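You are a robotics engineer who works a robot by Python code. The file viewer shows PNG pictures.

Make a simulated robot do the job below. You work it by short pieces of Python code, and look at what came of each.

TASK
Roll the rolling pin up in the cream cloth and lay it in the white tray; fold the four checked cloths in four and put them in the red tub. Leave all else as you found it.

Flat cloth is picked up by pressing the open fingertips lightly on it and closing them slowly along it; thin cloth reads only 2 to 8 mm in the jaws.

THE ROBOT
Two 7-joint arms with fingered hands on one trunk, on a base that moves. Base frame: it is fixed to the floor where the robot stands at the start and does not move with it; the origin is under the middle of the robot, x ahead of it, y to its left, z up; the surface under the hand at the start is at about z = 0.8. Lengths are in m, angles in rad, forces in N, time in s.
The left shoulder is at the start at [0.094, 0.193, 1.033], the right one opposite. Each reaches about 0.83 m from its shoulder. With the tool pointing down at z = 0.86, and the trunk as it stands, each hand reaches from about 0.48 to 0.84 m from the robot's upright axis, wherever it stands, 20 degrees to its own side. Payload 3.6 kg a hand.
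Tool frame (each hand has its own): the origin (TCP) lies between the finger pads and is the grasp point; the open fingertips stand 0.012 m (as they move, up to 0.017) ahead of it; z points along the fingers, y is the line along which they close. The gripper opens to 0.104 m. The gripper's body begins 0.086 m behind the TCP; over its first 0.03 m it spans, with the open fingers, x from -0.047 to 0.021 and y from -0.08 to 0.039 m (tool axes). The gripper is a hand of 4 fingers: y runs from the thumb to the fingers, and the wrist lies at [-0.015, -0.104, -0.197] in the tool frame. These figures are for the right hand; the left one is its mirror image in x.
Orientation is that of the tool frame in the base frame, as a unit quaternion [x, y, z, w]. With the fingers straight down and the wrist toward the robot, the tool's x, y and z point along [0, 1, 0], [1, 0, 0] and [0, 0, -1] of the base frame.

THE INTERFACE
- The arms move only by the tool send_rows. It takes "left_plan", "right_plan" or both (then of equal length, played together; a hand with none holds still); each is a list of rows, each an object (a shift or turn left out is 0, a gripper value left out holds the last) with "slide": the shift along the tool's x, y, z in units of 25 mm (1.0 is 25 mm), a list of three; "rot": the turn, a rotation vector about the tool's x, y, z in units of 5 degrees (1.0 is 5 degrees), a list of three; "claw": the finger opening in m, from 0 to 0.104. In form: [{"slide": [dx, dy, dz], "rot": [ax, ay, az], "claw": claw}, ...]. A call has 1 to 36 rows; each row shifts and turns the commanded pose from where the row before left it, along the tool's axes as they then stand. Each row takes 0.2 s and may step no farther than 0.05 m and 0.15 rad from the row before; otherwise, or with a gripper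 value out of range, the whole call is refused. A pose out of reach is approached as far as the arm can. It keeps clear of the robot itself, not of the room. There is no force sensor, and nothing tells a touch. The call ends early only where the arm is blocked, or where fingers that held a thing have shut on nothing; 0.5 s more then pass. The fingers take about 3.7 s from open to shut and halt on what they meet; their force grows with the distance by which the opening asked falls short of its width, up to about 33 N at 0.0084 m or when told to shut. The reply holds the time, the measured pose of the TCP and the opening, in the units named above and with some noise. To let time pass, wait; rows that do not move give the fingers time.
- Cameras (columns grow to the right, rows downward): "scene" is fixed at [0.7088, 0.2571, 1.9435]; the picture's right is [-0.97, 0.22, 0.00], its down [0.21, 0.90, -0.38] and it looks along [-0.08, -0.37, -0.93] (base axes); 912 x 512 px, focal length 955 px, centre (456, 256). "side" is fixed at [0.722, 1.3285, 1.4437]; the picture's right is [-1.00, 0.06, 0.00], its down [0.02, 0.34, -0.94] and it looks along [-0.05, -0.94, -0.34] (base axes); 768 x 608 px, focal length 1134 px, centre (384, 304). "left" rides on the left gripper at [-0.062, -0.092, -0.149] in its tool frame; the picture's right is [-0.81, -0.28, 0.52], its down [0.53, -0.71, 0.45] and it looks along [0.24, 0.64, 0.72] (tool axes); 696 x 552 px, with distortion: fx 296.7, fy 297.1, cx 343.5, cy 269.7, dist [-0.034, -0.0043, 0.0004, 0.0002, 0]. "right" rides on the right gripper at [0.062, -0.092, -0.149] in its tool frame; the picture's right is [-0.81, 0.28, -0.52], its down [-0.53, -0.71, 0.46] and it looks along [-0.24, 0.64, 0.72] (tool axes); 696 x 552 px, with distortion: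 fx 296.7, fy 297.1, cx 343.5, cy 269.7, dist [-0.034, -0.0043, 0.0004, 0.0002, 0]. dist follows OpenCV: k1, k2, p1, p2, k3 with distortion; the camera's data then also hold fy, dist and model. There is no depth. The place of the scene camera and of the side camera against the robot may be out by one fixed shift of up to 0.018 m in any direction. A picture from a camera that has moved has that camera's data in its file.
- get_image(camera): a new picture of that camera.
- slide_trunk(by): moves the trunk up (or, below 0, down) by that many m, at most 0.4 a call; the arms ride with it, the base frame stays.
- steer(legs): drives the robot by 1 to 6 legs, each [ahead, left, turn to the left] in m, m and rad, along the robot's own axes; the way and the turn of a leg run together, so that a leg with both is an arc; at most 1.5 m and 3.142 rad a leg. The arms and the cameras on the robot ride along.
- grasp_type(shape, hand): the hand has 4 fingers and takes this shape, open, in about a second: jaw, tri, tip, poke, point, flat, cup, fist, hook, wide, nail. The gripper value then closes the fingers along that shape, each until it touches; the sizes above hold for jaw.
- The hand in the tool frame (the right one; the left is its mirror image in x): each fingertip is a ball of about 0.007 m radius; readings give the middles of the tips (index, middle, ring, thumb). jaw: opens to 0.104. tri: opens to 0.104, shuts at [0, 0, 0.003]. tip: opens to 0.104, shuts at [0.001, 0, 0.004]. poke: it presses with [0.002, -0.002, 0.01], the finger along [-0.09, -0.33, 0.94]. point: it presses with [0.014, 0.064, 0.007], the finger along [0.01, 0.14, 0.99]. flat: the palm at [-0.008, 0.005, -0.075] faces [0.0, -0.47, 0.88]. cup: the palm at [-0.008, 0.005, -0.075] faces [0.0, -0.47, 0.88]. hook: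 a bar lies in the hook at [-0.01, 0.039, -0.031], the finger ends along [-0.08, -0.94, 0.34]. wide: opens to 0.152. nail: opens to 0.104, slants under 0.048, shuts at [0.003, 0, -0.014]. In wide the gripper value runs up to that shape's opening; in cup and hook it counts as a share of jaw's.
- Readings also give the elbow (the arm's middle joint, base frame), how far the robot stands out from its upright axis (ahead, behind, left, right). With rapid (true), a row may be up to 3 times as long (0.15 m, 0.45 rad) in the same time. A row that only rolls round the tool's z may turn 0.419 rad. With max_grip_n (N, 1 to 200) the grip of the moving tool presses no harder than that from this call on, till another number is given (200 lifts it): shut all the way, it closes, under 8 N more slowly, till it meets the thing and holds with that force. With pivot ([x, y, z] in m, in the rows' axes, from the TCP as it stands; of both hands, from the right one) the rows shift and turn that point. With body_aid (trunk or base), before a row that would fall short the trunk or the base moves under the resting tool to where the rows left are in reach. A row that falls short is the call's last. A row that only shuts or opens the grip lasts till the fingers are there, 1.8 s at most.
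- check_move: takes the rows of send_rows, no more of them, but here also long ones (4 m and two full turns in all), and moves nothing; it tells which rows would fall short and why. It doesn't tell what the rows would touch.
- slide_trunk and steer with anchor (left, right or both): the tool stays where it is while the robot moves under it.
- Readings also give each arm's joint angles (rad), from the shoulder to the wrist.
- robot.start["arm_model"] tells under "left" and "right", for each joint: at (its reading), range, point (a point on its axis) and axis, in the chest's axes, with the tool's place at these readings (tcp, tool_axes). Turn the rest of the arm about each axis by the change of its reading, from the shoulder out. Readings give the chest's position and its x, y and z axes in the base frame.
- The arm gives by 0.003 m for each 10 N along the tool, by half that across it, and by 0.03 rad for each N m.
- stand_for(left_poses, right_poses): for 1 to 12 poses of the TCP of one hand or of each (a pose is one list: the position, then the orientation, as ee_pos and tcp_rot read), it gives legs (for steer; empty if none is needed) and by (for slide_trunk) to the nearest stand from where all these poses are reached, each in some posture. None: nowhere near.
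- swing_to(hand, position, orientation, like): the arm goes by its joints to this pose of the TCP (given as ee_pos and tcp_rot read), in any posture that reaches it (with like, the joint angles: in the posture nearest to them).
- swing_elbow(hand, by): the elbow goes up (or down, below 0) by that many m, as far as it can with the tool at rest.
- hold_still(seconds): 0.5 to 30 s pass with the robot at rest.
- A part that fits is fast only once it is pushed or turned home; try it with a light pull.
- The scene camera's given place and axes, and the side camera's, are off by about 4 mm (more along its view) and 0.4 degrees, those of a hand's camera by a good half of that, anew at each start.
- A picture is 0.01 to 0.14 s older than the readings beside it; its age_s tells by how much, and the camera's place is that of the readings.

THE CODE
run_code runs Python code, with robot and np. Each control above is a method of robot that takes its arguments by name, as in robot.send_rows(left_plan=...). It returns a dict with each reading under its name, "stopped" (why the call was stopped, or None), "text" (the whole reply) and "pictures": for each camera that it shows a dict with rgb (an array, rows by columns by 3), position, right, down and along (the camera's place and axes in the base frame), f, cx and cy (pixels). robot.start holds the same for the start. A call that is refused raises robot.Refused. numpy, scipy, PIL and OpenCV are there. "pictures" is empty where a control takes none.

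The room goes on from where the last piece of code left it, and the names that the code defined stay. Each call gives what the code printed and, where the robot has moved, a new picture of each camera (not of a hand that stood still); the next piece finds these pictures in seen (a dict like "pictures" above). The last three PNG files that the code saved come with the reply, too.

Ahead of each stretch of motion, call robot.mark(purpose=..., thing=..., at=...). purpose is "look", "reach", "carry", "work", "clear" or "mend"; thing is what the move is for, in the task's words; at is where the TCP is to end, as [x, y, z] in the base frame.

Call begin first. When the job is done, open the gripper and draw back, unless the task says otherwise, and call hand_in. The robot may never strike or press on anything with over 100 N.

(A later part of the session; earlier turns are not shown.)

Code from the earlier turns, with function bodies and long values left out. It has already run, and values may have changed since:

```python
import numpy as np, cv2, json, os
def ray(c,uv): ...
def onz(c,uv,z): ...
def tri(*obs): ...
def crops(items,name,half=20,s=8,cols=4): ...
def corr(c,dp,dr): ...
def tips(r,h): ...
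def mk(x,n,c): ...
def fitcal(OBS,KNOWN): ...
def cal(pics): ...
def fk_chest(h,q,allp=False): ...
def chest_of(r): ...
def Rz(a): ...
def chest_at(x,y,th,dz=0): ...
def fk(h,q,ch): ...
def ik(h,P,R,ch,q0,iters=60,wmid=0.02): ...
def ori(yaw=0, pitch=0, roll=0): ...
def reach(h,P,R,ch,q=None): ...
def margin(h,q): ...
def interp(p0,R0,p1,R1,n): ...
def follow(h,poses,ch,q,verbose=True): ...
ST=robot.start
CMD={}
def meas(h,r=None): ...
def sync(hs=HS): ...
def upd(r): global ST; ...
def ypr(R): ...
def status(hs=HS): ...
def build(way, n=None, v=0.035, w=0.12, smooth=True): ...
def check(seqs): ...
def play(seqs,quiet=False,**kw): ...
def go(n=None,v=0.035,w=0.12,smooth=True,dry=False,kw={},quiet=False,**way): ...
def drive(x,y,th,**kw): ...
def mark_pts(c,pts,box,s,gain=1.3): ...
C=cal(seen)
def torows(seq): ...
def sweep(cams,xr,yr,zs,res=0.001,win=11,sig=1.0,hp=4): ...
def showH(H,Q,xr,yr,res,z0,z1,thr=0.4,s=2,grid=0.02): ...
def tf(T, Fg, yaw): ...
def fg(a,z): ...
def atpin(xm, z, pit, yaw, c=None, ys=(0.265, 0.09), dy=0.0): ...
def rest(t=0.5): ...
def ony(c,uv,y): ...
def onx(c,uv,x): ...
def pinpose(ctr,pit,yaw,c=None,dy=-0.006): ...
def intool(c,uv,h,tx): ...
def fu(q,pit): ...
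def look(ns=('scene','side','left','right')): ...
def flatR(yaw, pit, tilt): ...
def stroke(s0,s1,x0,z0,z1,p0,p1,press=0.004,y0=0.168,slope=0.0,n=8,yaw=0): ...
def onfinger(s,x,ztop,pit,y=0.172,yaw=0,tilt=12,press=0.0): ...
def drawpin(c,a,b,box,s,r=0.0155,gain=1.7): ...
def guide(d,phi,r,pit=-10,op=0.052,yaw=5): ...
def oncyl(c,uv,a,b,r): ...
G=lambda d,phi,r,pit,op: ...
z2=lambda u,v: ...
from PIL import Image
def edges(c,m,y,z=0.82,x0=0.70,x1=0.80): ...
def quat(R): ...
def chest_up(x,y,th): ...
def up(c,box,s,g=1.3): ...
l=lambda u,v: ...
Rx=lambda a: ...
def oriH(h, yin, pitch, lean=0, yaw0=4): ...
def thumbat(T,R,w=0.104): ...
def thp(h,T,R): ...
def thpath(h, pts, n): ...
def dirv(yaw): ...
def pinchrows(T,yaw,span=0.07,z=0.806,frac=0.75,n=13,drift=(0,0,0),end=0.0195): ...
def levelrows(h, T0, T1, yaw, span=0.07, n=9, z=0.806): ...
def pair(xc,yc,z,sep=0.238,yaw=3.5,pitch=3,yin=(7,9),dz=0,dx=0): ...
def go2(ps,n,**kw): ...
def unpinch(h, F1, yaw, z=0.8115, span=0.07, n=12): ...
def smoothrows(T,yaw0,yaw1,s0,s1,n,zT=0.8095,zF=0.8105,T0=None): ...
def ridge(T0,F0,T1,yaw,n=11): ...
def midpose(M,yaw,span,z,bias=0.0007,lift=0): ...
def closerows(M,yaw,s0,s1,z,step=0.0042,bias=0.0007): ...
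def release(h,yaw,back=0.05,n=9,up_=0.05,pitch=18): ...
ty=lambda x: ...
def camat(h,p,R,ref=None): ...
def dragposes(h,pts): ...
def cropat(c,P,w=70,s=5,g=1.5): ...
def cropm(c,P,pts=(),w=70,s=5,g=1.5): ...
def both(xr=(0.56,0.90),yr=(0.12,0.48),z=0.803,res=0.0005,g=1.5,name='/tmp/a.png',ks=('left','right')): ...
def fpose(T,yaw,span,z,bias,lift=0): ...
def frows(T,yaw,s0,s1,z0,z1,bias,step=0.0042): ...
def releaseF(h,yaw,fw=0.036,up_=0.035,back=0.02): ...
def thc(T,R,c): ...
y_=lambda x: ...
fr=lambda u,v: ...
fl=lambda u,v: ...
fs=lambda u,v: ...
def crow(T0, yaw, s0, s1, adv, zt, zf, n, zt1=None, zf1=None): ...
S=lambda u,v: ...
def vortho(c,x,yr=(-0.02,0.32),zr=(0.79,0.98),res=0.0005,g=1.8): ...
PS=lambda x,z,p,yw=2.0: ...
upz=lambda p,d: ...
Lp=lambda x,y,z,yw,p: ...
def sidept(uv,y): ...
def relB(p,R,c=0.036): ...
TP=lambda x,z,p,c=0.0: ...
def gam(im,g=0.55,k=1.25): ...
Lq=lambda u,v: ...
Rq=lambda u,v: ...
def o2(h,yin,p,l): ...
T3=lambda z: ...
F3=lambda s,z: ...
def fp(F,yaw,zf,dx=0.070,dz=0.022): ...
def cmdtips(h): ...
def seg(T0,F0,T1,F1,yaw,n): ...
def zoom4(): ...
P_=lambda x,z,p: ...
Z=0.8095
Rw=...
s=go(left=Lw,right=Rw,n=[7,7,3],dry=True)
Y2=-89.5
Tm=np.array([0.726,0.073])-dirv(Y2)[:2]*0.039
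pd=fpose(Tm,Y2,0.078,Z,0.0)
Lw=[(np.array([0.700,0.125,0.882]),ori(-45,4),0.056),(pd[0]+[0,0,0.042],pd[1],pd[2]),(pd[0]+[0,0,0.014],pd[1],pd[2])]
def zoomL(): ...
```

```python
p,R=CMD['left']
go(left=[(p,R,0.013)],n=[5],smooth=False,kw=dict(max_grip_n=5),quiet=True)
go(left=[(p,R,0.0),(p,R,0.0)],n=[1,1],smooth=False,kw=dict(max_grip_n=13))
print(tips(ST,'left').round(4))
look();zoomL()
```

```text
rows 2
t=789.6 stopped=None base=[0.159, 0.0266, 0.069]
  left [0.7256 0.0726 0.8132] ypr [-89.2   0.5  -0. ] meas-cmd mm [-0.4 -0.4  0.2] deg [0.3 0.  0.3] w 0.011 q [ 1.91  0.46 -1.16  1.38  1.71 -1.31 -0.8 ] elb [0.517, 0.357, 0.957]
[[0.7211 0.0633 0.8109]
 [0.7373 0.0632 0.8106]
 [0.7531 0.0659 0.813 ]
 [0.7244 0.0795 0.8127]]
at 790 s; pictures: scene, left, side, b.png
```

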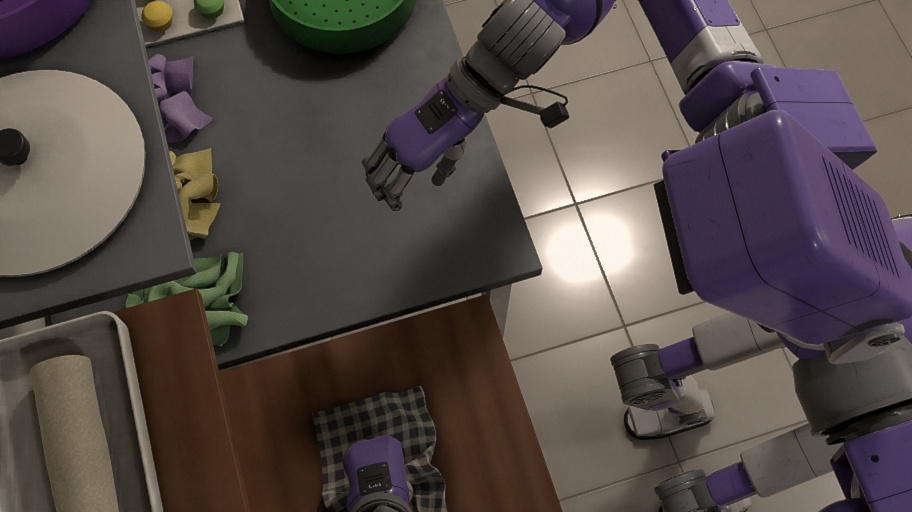

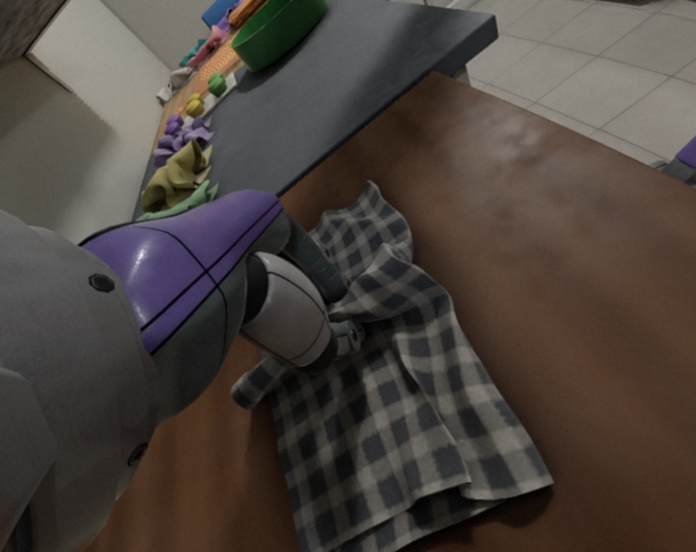

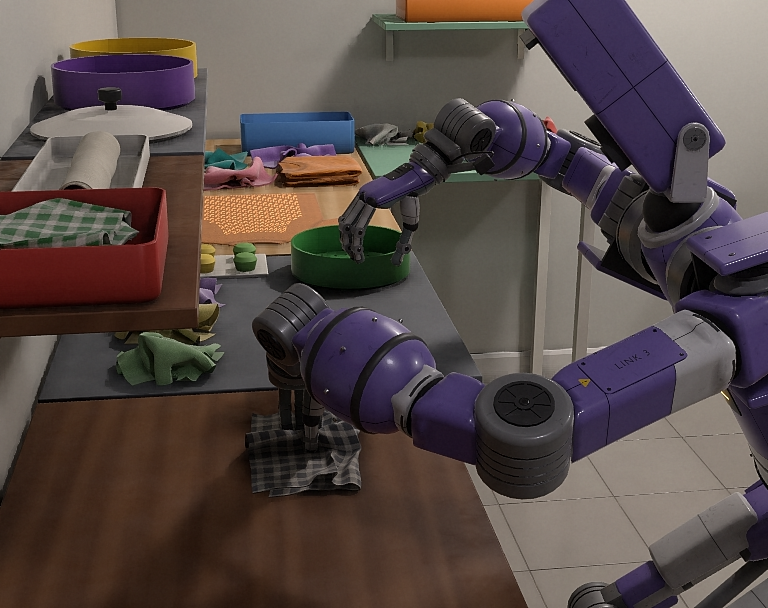

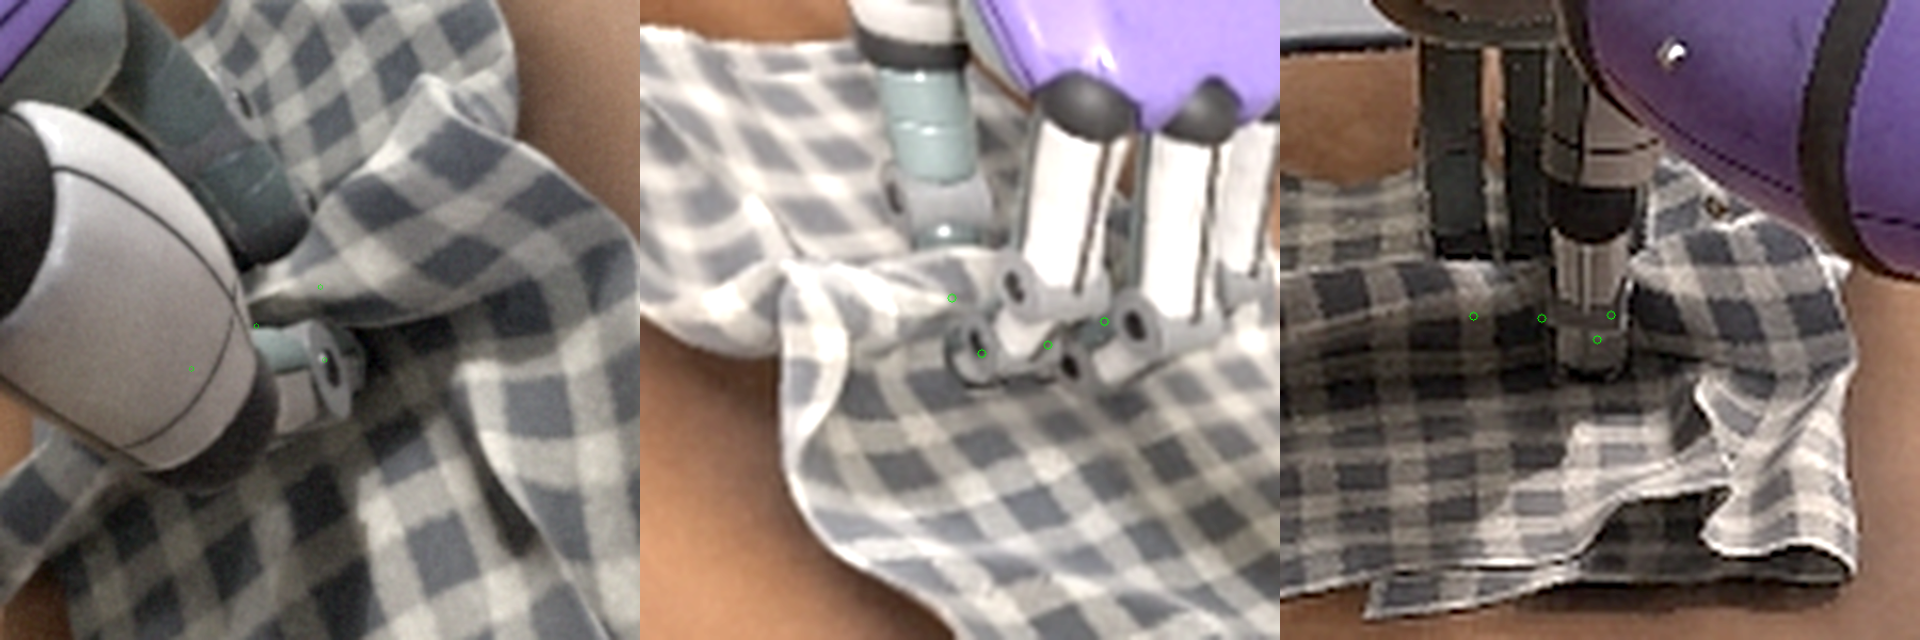

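```python
p,R=CMD['left']
robot.mark(purpose='work',thing='grey checked cloth',at=[0.712,0.085,0.955])
go(left=[(p+[0,0,0.02],R,0.0),(p+[-0.002,0.001,0.08],R,0.0),(np.array([0.712,0.085,0.955]),ori(-75,2),0.0)],n=[3,4,5])
print(tips(ST,'left').round(4))
look()
Image.fromarray(gam(C['side']['rgb'][320:520,220:420],0.7)).resize((1000,1000),Image.LANCZOS).save('/tmp/s.png')
Image.fromarray(gam(C['right']['rgb'][0:280,20:320],0.7)).resize((1200,1120),Image.LANCZOS).save('/tmp/b.png')
```

```text
rows 12
t=792.5 stopped=None base=[0.159, 0.0266, 0.069]
  left [0.712  0.0838 0.9547] ypr [-75.1   1.9  -0.1] meas-cmd mm [ 0.  -1.2 -0.3] deg [ 0.   0.1 -0.1] w 0.0042 q [ 2.14  0.54 -1.09  1.54  1.75 -1.38 -0.37] elb [0.514, 0.382, 1.027]
[[0.7082 0.0735 0.9504]
 [0.7252 0.079  0.952 ]
 [0.7402 0.0882 0.9556]
 [0.7094 0.0896 0.9521]]
at 795 s; pictures: scene, left, side, s.png, b.png
```

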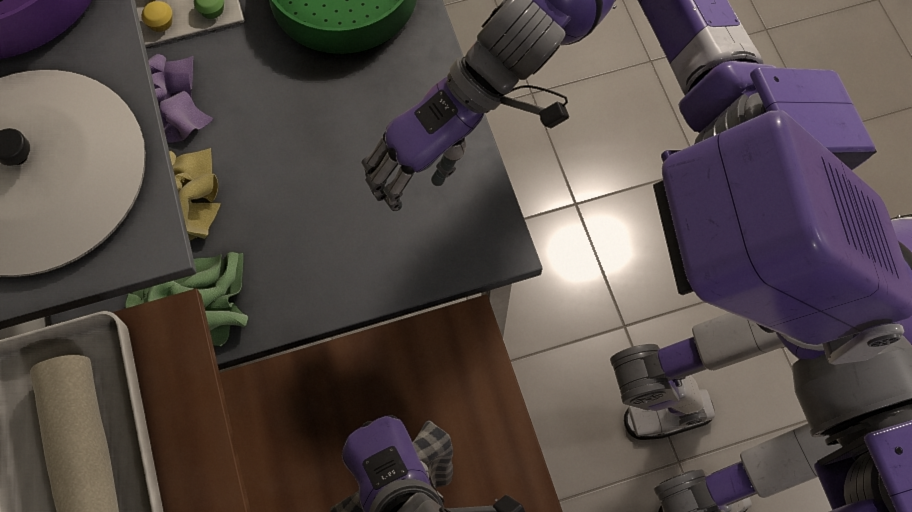

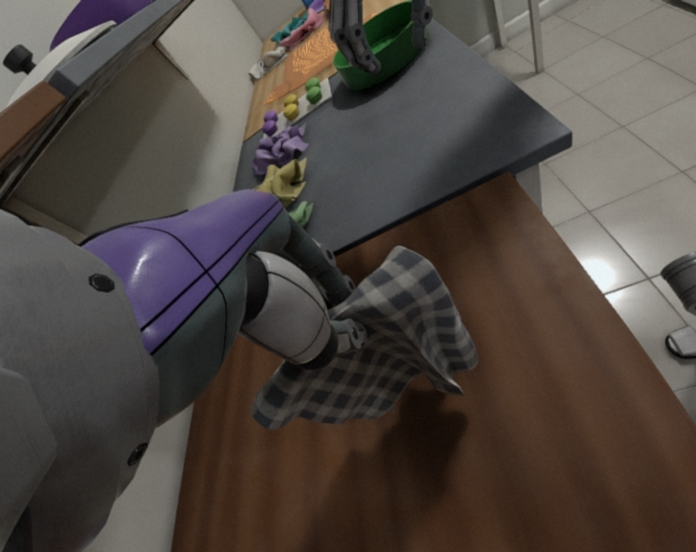

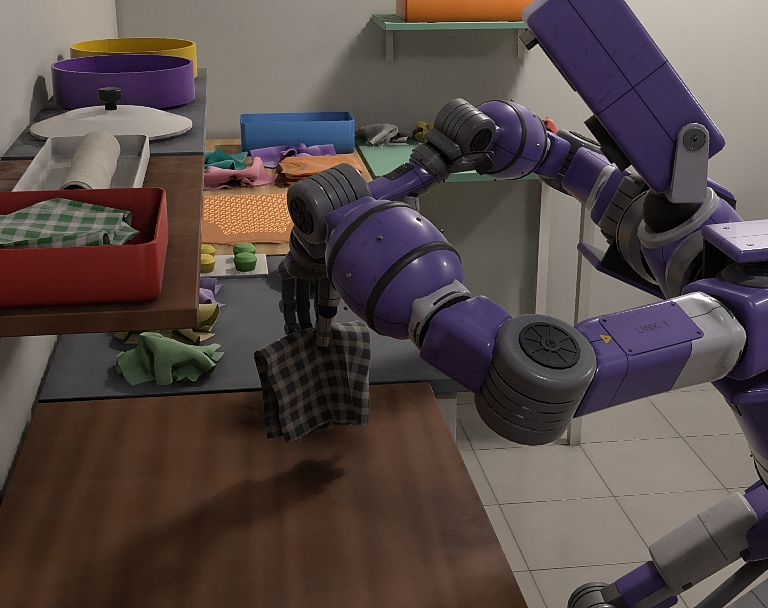

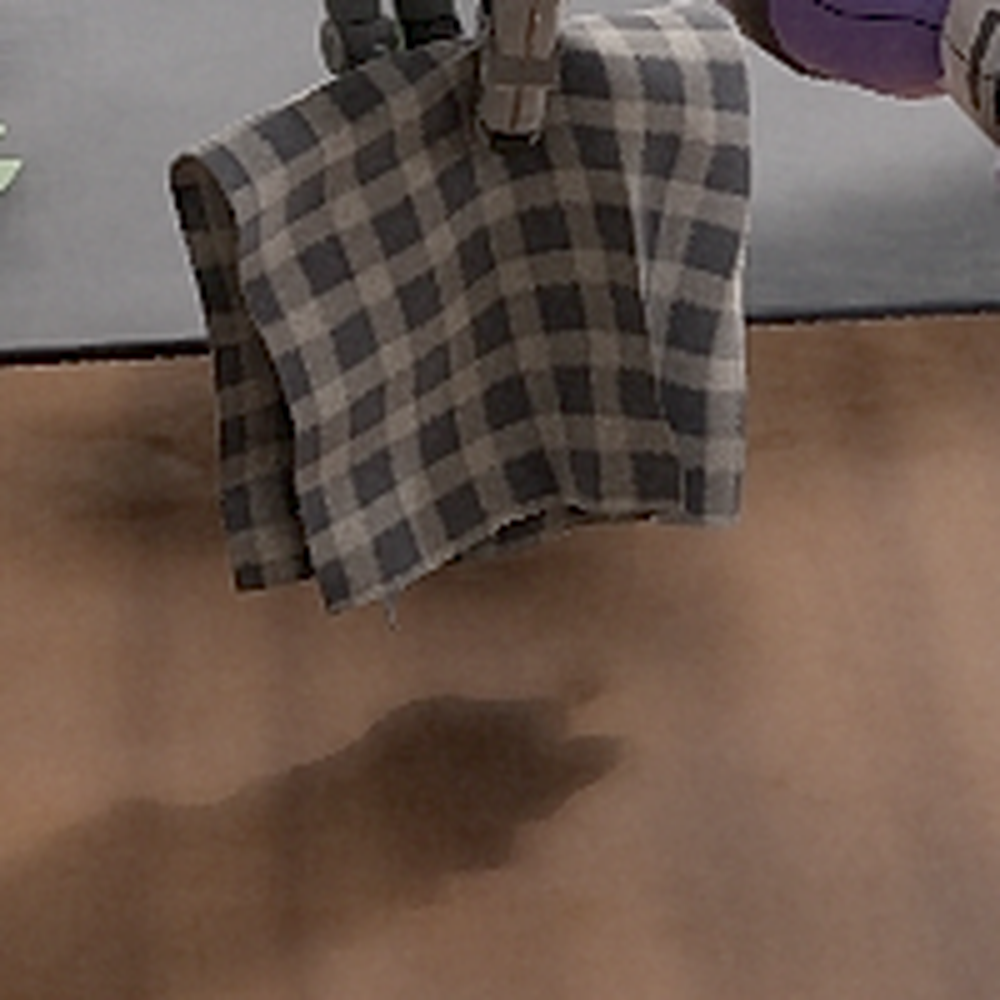

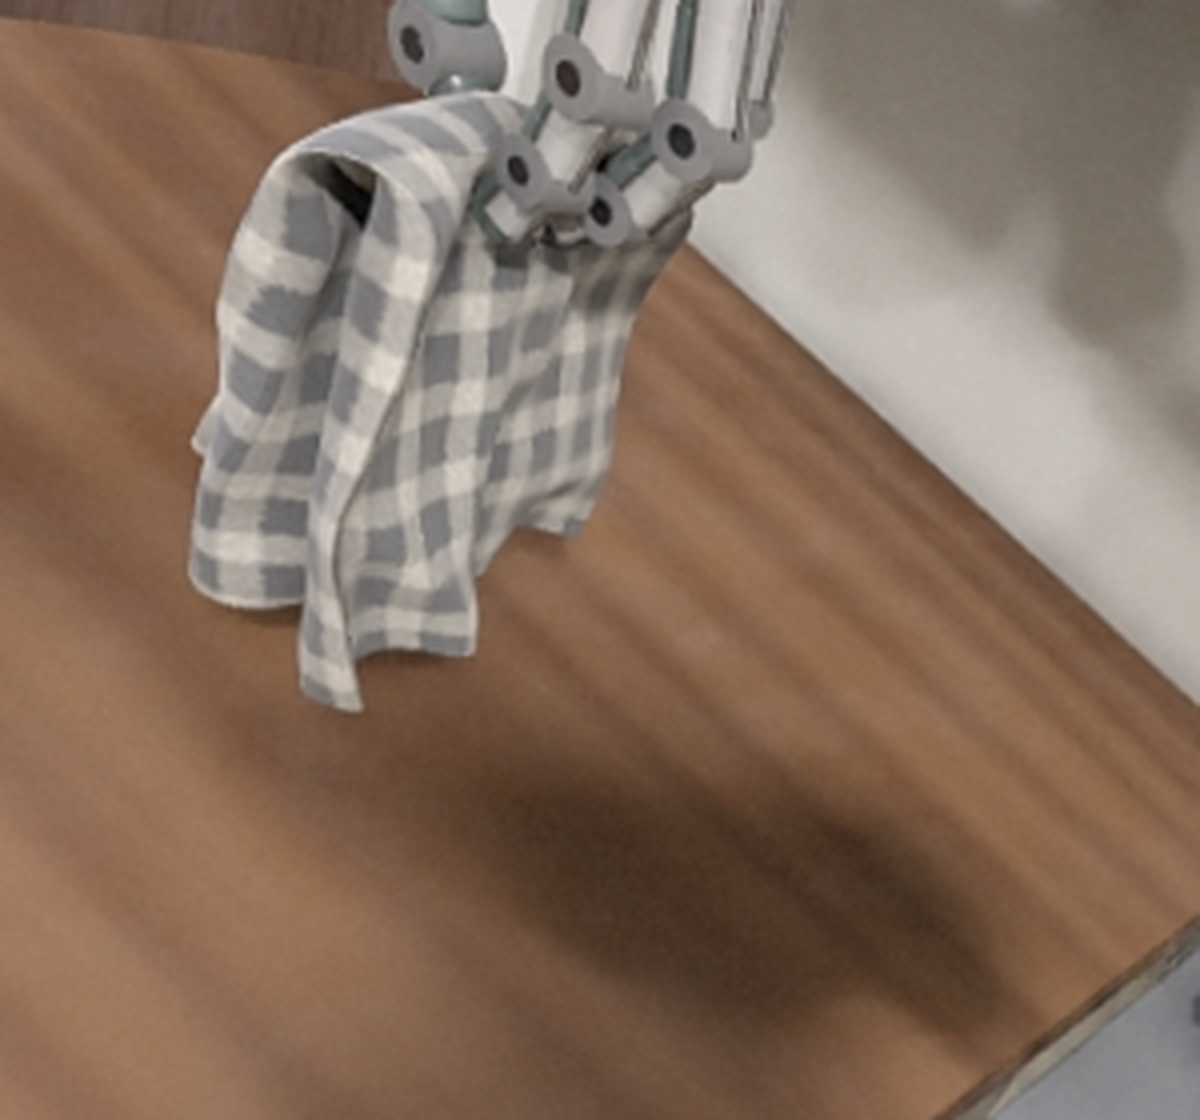

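```python
bx,by,bt=ST['robot x, y, heading']
rel=Rz(-0.06)@(np.array([0.775,0.374,0])-np.array([0.275,0.245,0]))
pt=np.array([bx,by,0])+Rz(bt)@rel;pt[2]=1.045;print(pt)
p,R=CMD['left']
mid=(p+pt)/2;mid[2]=1.0
way=[(mid,ori(-38,10),0.0),(pt,ori(4+np.degrees(bt-0.06),20),0.0)]
go(left=way,n=[8,8],dry=True)
robot.mark(purpose='carry',thing='grey checked cloth',at=[0.775,0.374,1.305])
go(left=way,n=[8,8])
look(('side','scene'))
Image.fromarray(gam(C['side']['rgb'][230:480,250:500],0.7)).resize((1000,1000),Image.LANCZOS).save('/tmp/s.png')
print({k:ST[k] for k in ST if 'trunk' in k or 'chest' in k or 'stands' in k})
```

```text
[0.6578 0.1601 1.045 ]
rows 16 every row is in reach
left fingertips at the last pose, as now bent (base frame): [[0.667, 0.153, 1.044], [0.665, 0.171, 1.045], [0.658, 0.187, 1.046], [0.652, 0.158, 1.04]]
rows 16
t=798.4 stopped=None base=[0.159, 0.0266, 0.069]
  left [0.6578 0.1588 1.0452] ypr [ 4.5 20.1  0.1] meas-cmd mm [-0.  -1.3  0.2] deg [ 0.1 -0.1  0. ] w 0.0042 q [ 2.43  0.74 -1.16  2.28  1.04 -1.81  1.36] elb [0.469, 0.432, 1.096]
{'trunk travel left (down, up)': [-0.259, 0.277], 'stands out': [0.54, 0.29, 0.46, 0.57], 'chest position': [0.2377, 0.0334, 1.0427], 'chest axes': [[0.8042, 0.0489, -0.5924], [-0.0606, 0.9982, 0.0001], [0.5913, 0.0358, 0.8057]]}
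at 799 s; pictures: scene, left, side, s.png
```

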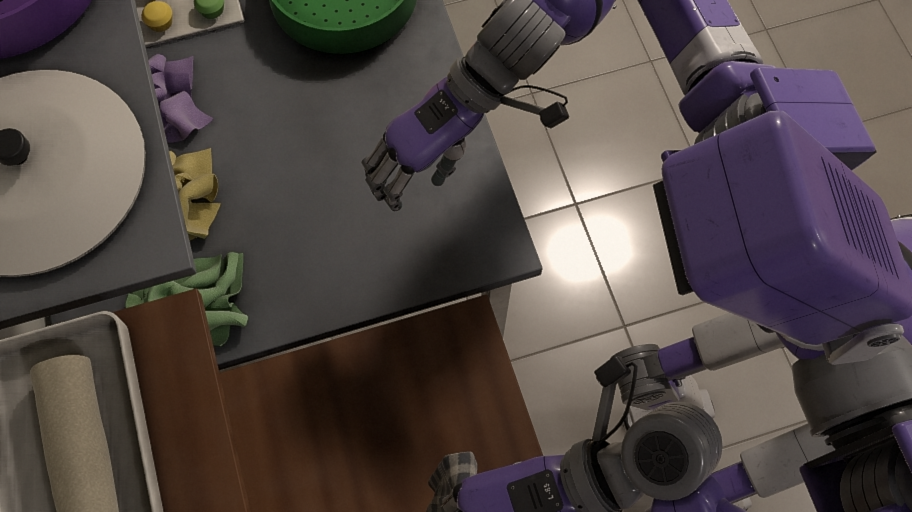

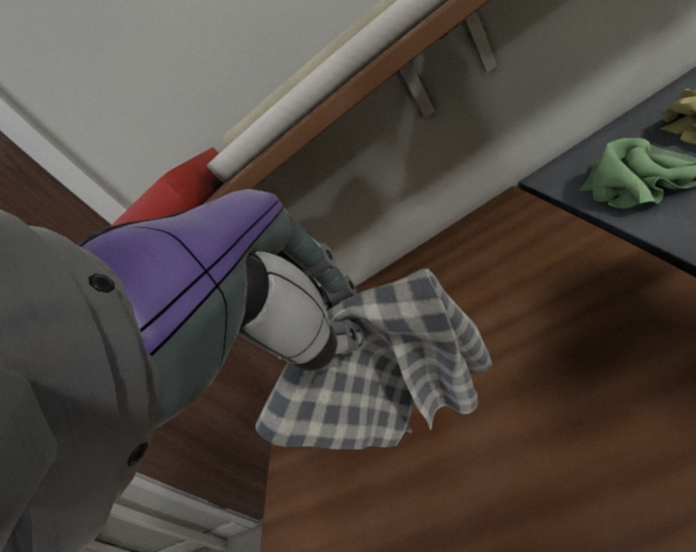

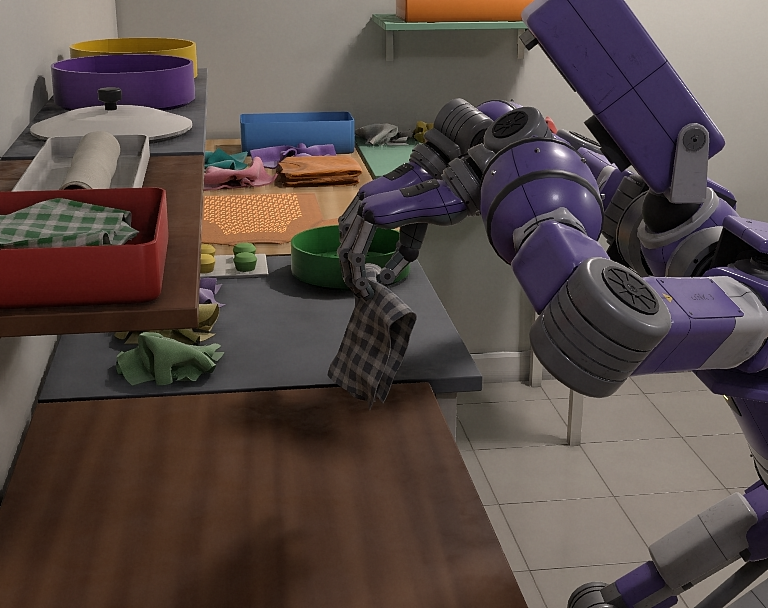

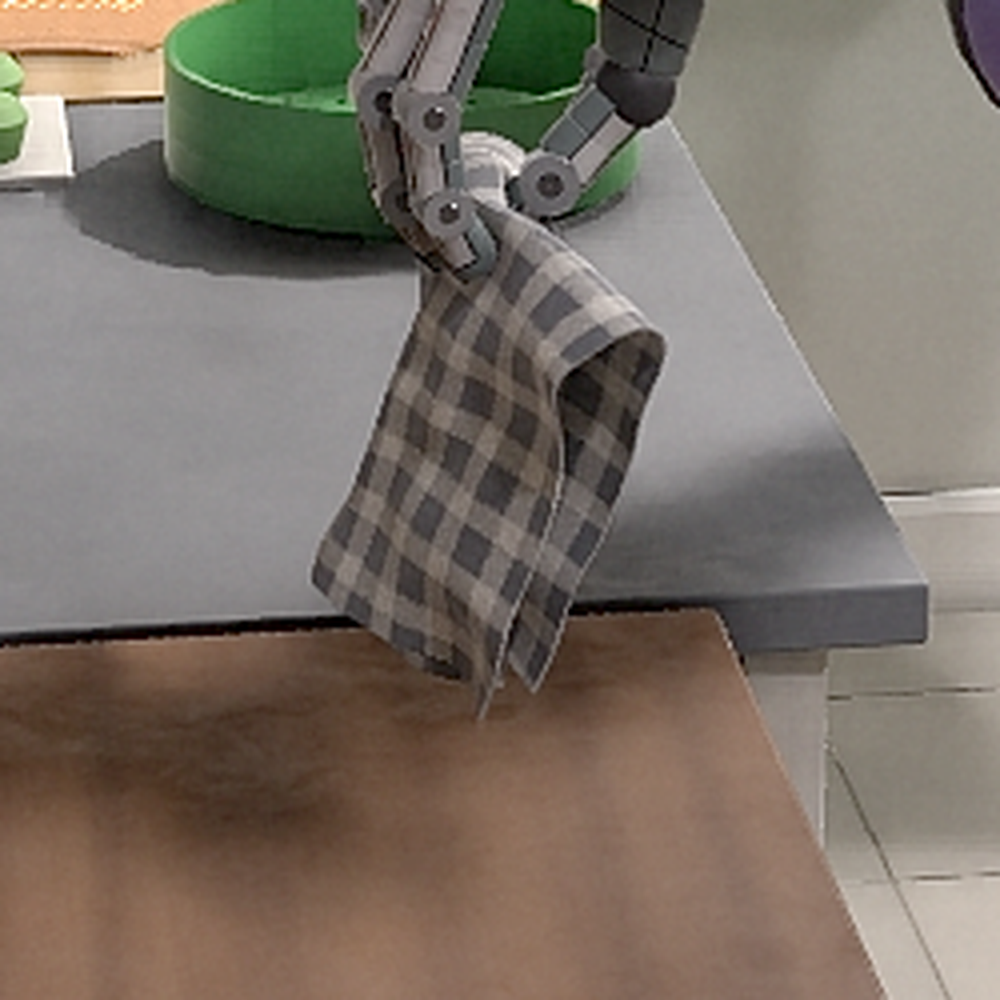

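```python
robot.mark(purpose='carry',thing='grey checked cloth',at=[0.775,0.374,1.305])
r=upd(robot.slide_trunk(by=0.26));sync();status()
print(r['stopped'])
if r['stopped'] is None and abs(meas('left')[0][2]-1.305)<0.02 and meas('right')[0][0]<0.67:
    drive(0.275,0.245,0.06)
look()
Image.fromarray(gam(C['side']['rgb'][40:340,0:400],0.7)).resize((1200,900),Image.LANCZOS).save('/tmp/s.png')
```

```text
t=802.8 stopped=None base=[0.159, 0.0266, 0.069]
  left [0.6585 0.1591 1.3018] ypr [ 4.5 19.9  0.2] meas-cmd mm [0. 0. 0.] deg [0. 0. 0.] w 0.0042 q [ 1.65  0.57 -0.88  2.04  0.73 -1.85  1.02] elb [0.433, 0.388, 1.283]
  right [ 0.6291 -0.2235  1.2169] ypr [19.9 12.   0.3] meas-cmd mm [0. 0. 0.] deg [0. 0. 0.] w 0.0444 q [ 1.46  1.39 -0.91  2.12 -1.79  1.12 -2.67] elb [0.289, -0.46, 1.29]
None
t=805.7 stopped=None base=[0.2784, 0.2435, 0.055]
  left [0.7749 0.3672 1.3041] ypr [ 4.  20.1  0.2] meas-cmd mm [0. 0. 0.] deg [0. 0. 0.] w 0.0042 q [ 1.65  0.57 -0.88  2.04  0.73 -1.85  1.02] elb [0.551, 0.598, 1.284]
  right [ 0.7425 -0.0151  1.2192] ypr [19.5 12.2  0.2] meas-cmd mm [0. 0. 0.] deg [0. 0. 0.] w 0.0444 q [ 1.47  1.39 -0.91  2.12 -1.79  1.13 -2.67] elb [0.401, -0.248, 1.291]
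at 807 s; pictures: scene, right, left, side, s.png
```

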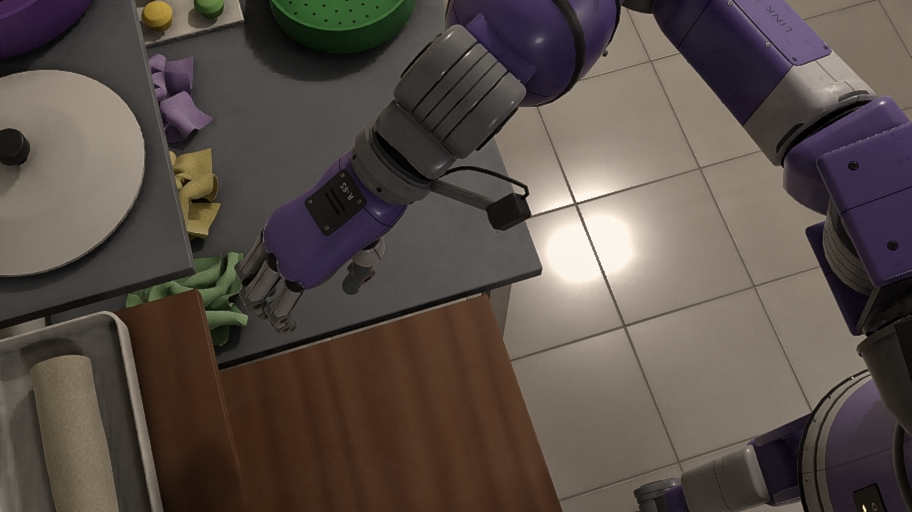

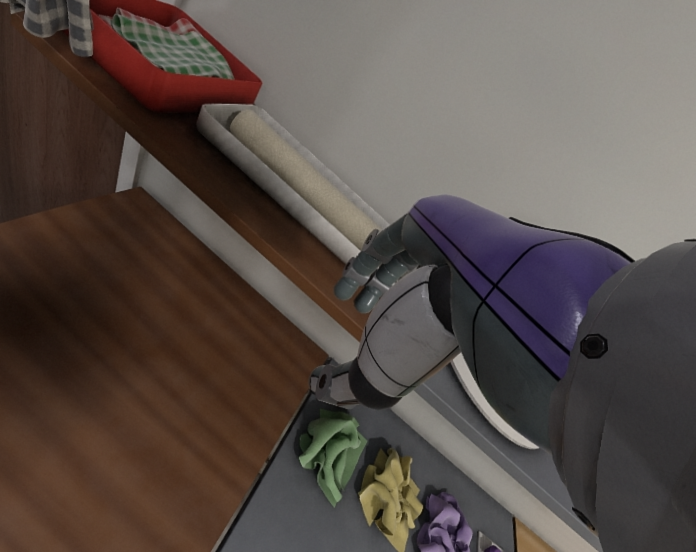

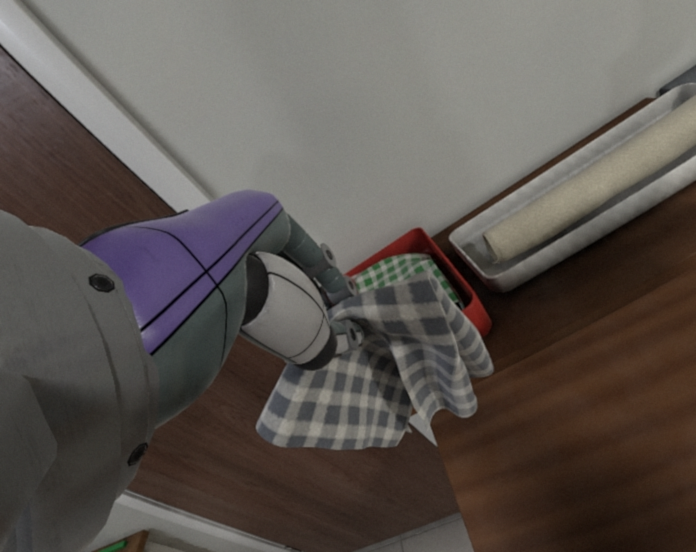

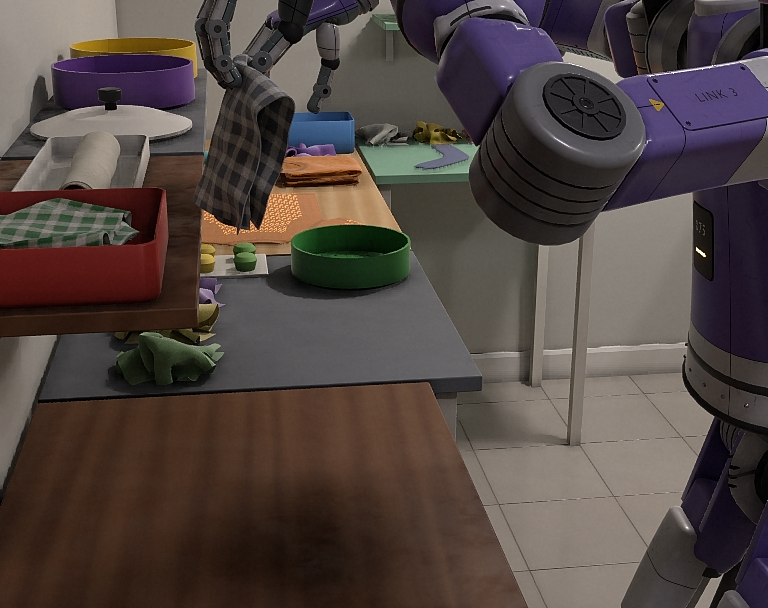

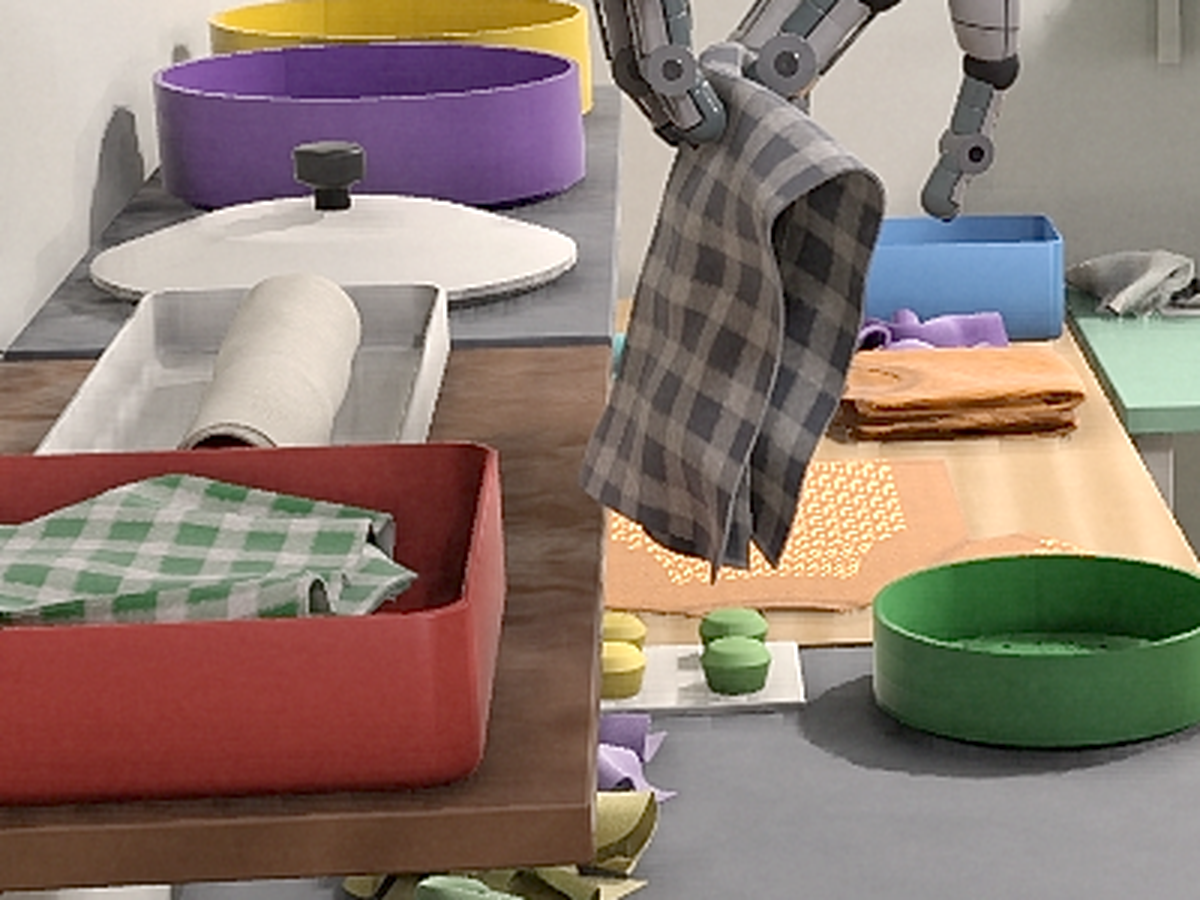

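```python
print('left wing top',tri((C['side'],(292,100)),(C['left'],(259,430))))
print('left corner near half',tri((C['side'],(259,229)),(C['left'],(400,443))))
print('right wing bottom', [ (ray(C['left'],uv)[0]+ray(C['left'],uv)[1]*(z-ray(C['left'],uv)[0][2])/ray(C['left'],uv)[1][2]).round(3) for uv,z in (((430,270),1.315),((491,370),1.20),((476,410),1.20))])
print('left wing top from z', [onz(C['left'],(259,430),z).round(3) for z in (1.28,1.29,1.30)])
print('TCP',meas('left')[0])
Image.fromarray(gam(C['right']['rgb'][0:150,0:290],0.6)).resize((1450,750),Image.LANCZOS).save('/tmp/b.png')
```

```text
left wing top (array([0.7308, 0.4353, 1.2983]), array([0.0023, 0.0023]))
left corner near half (array([0.7606, 0.4018, 1.1818]), array([0.0002, 0.0002]))
right wing bottom [array([0.768, 0.307, 1.315]), array([0.777, 0.311, 1.2  ]), array([0.754, 0.332, 1.2  ])]
left wing top from z [array([0.749, 0.459, 1.28 ]), array([0.741, 0.447, 1.29 ]), array([0.732, 0.435, 1.3  ])]
TCP [0.7749 0.3672 1.3041]
at 807 s; pictures: b.png
```

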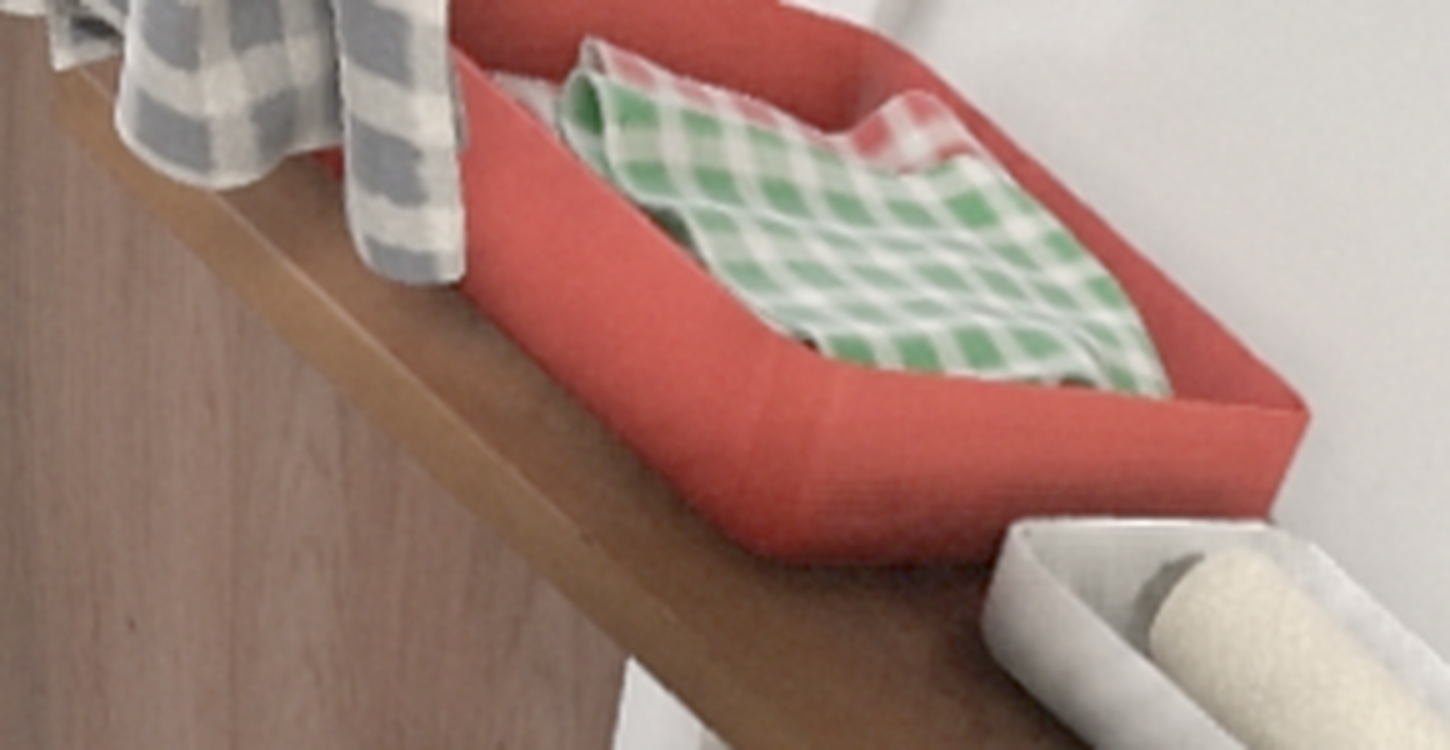

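```python
off=-0.015
way=[TP(0.822,1.275,14),TP(0.870,1.256,9),TP(0.915,1.244,7),TP(0.948,1.238,7)]
go(left=way+[TP(0.972,1.232,8),TP(0.988,1.220,10)],n=[4,3,3,3,3,3],dry=True)
robot.mark(purpose='carry',thing='grey checked cloth',at=[float(v) for v in TP(0.988,1.22,10)[0]])
go(left=way,n=[4,4,4,3])
look()
Image.fromarray(gam(C['side']['rgb'][90:310,0:260],0.7)).resize((1300,1100),Image.LANCZOS).save('/tmp/s.png')
Image.fromarray(gam(C['right']['rgb'][0:150,0:290],0.6)).resize((1450,750),Image.LANCZOS).save('/tmp/b.png')
```

```text
rows 19 every row is in reach
left fingertips at the last pose, as now bent (base frame): [[0.997, 0.377, 1.218], [0.996, 0.395, 1.218], [0.989, 0.412, 1.221], [0.981, 0.384, 1.217]]
rows 15
t=810.0 stopped=None base=[0.2786, 0.2438, 0.055]
  left [0.9483 0.3808 1.2382] ypr [4.1 7.  0.1] meas-cmd mm [0.3 1.  0.2] deg [0.1 0.  0.1] w 0.004 q [ 1.71  0.26 -0.94  1.02  0.72 -1.42  0.58] elb [0.589, 0.509, 1.297]
at 810 s; pictures: scene, left, side, s.png, b.png
```

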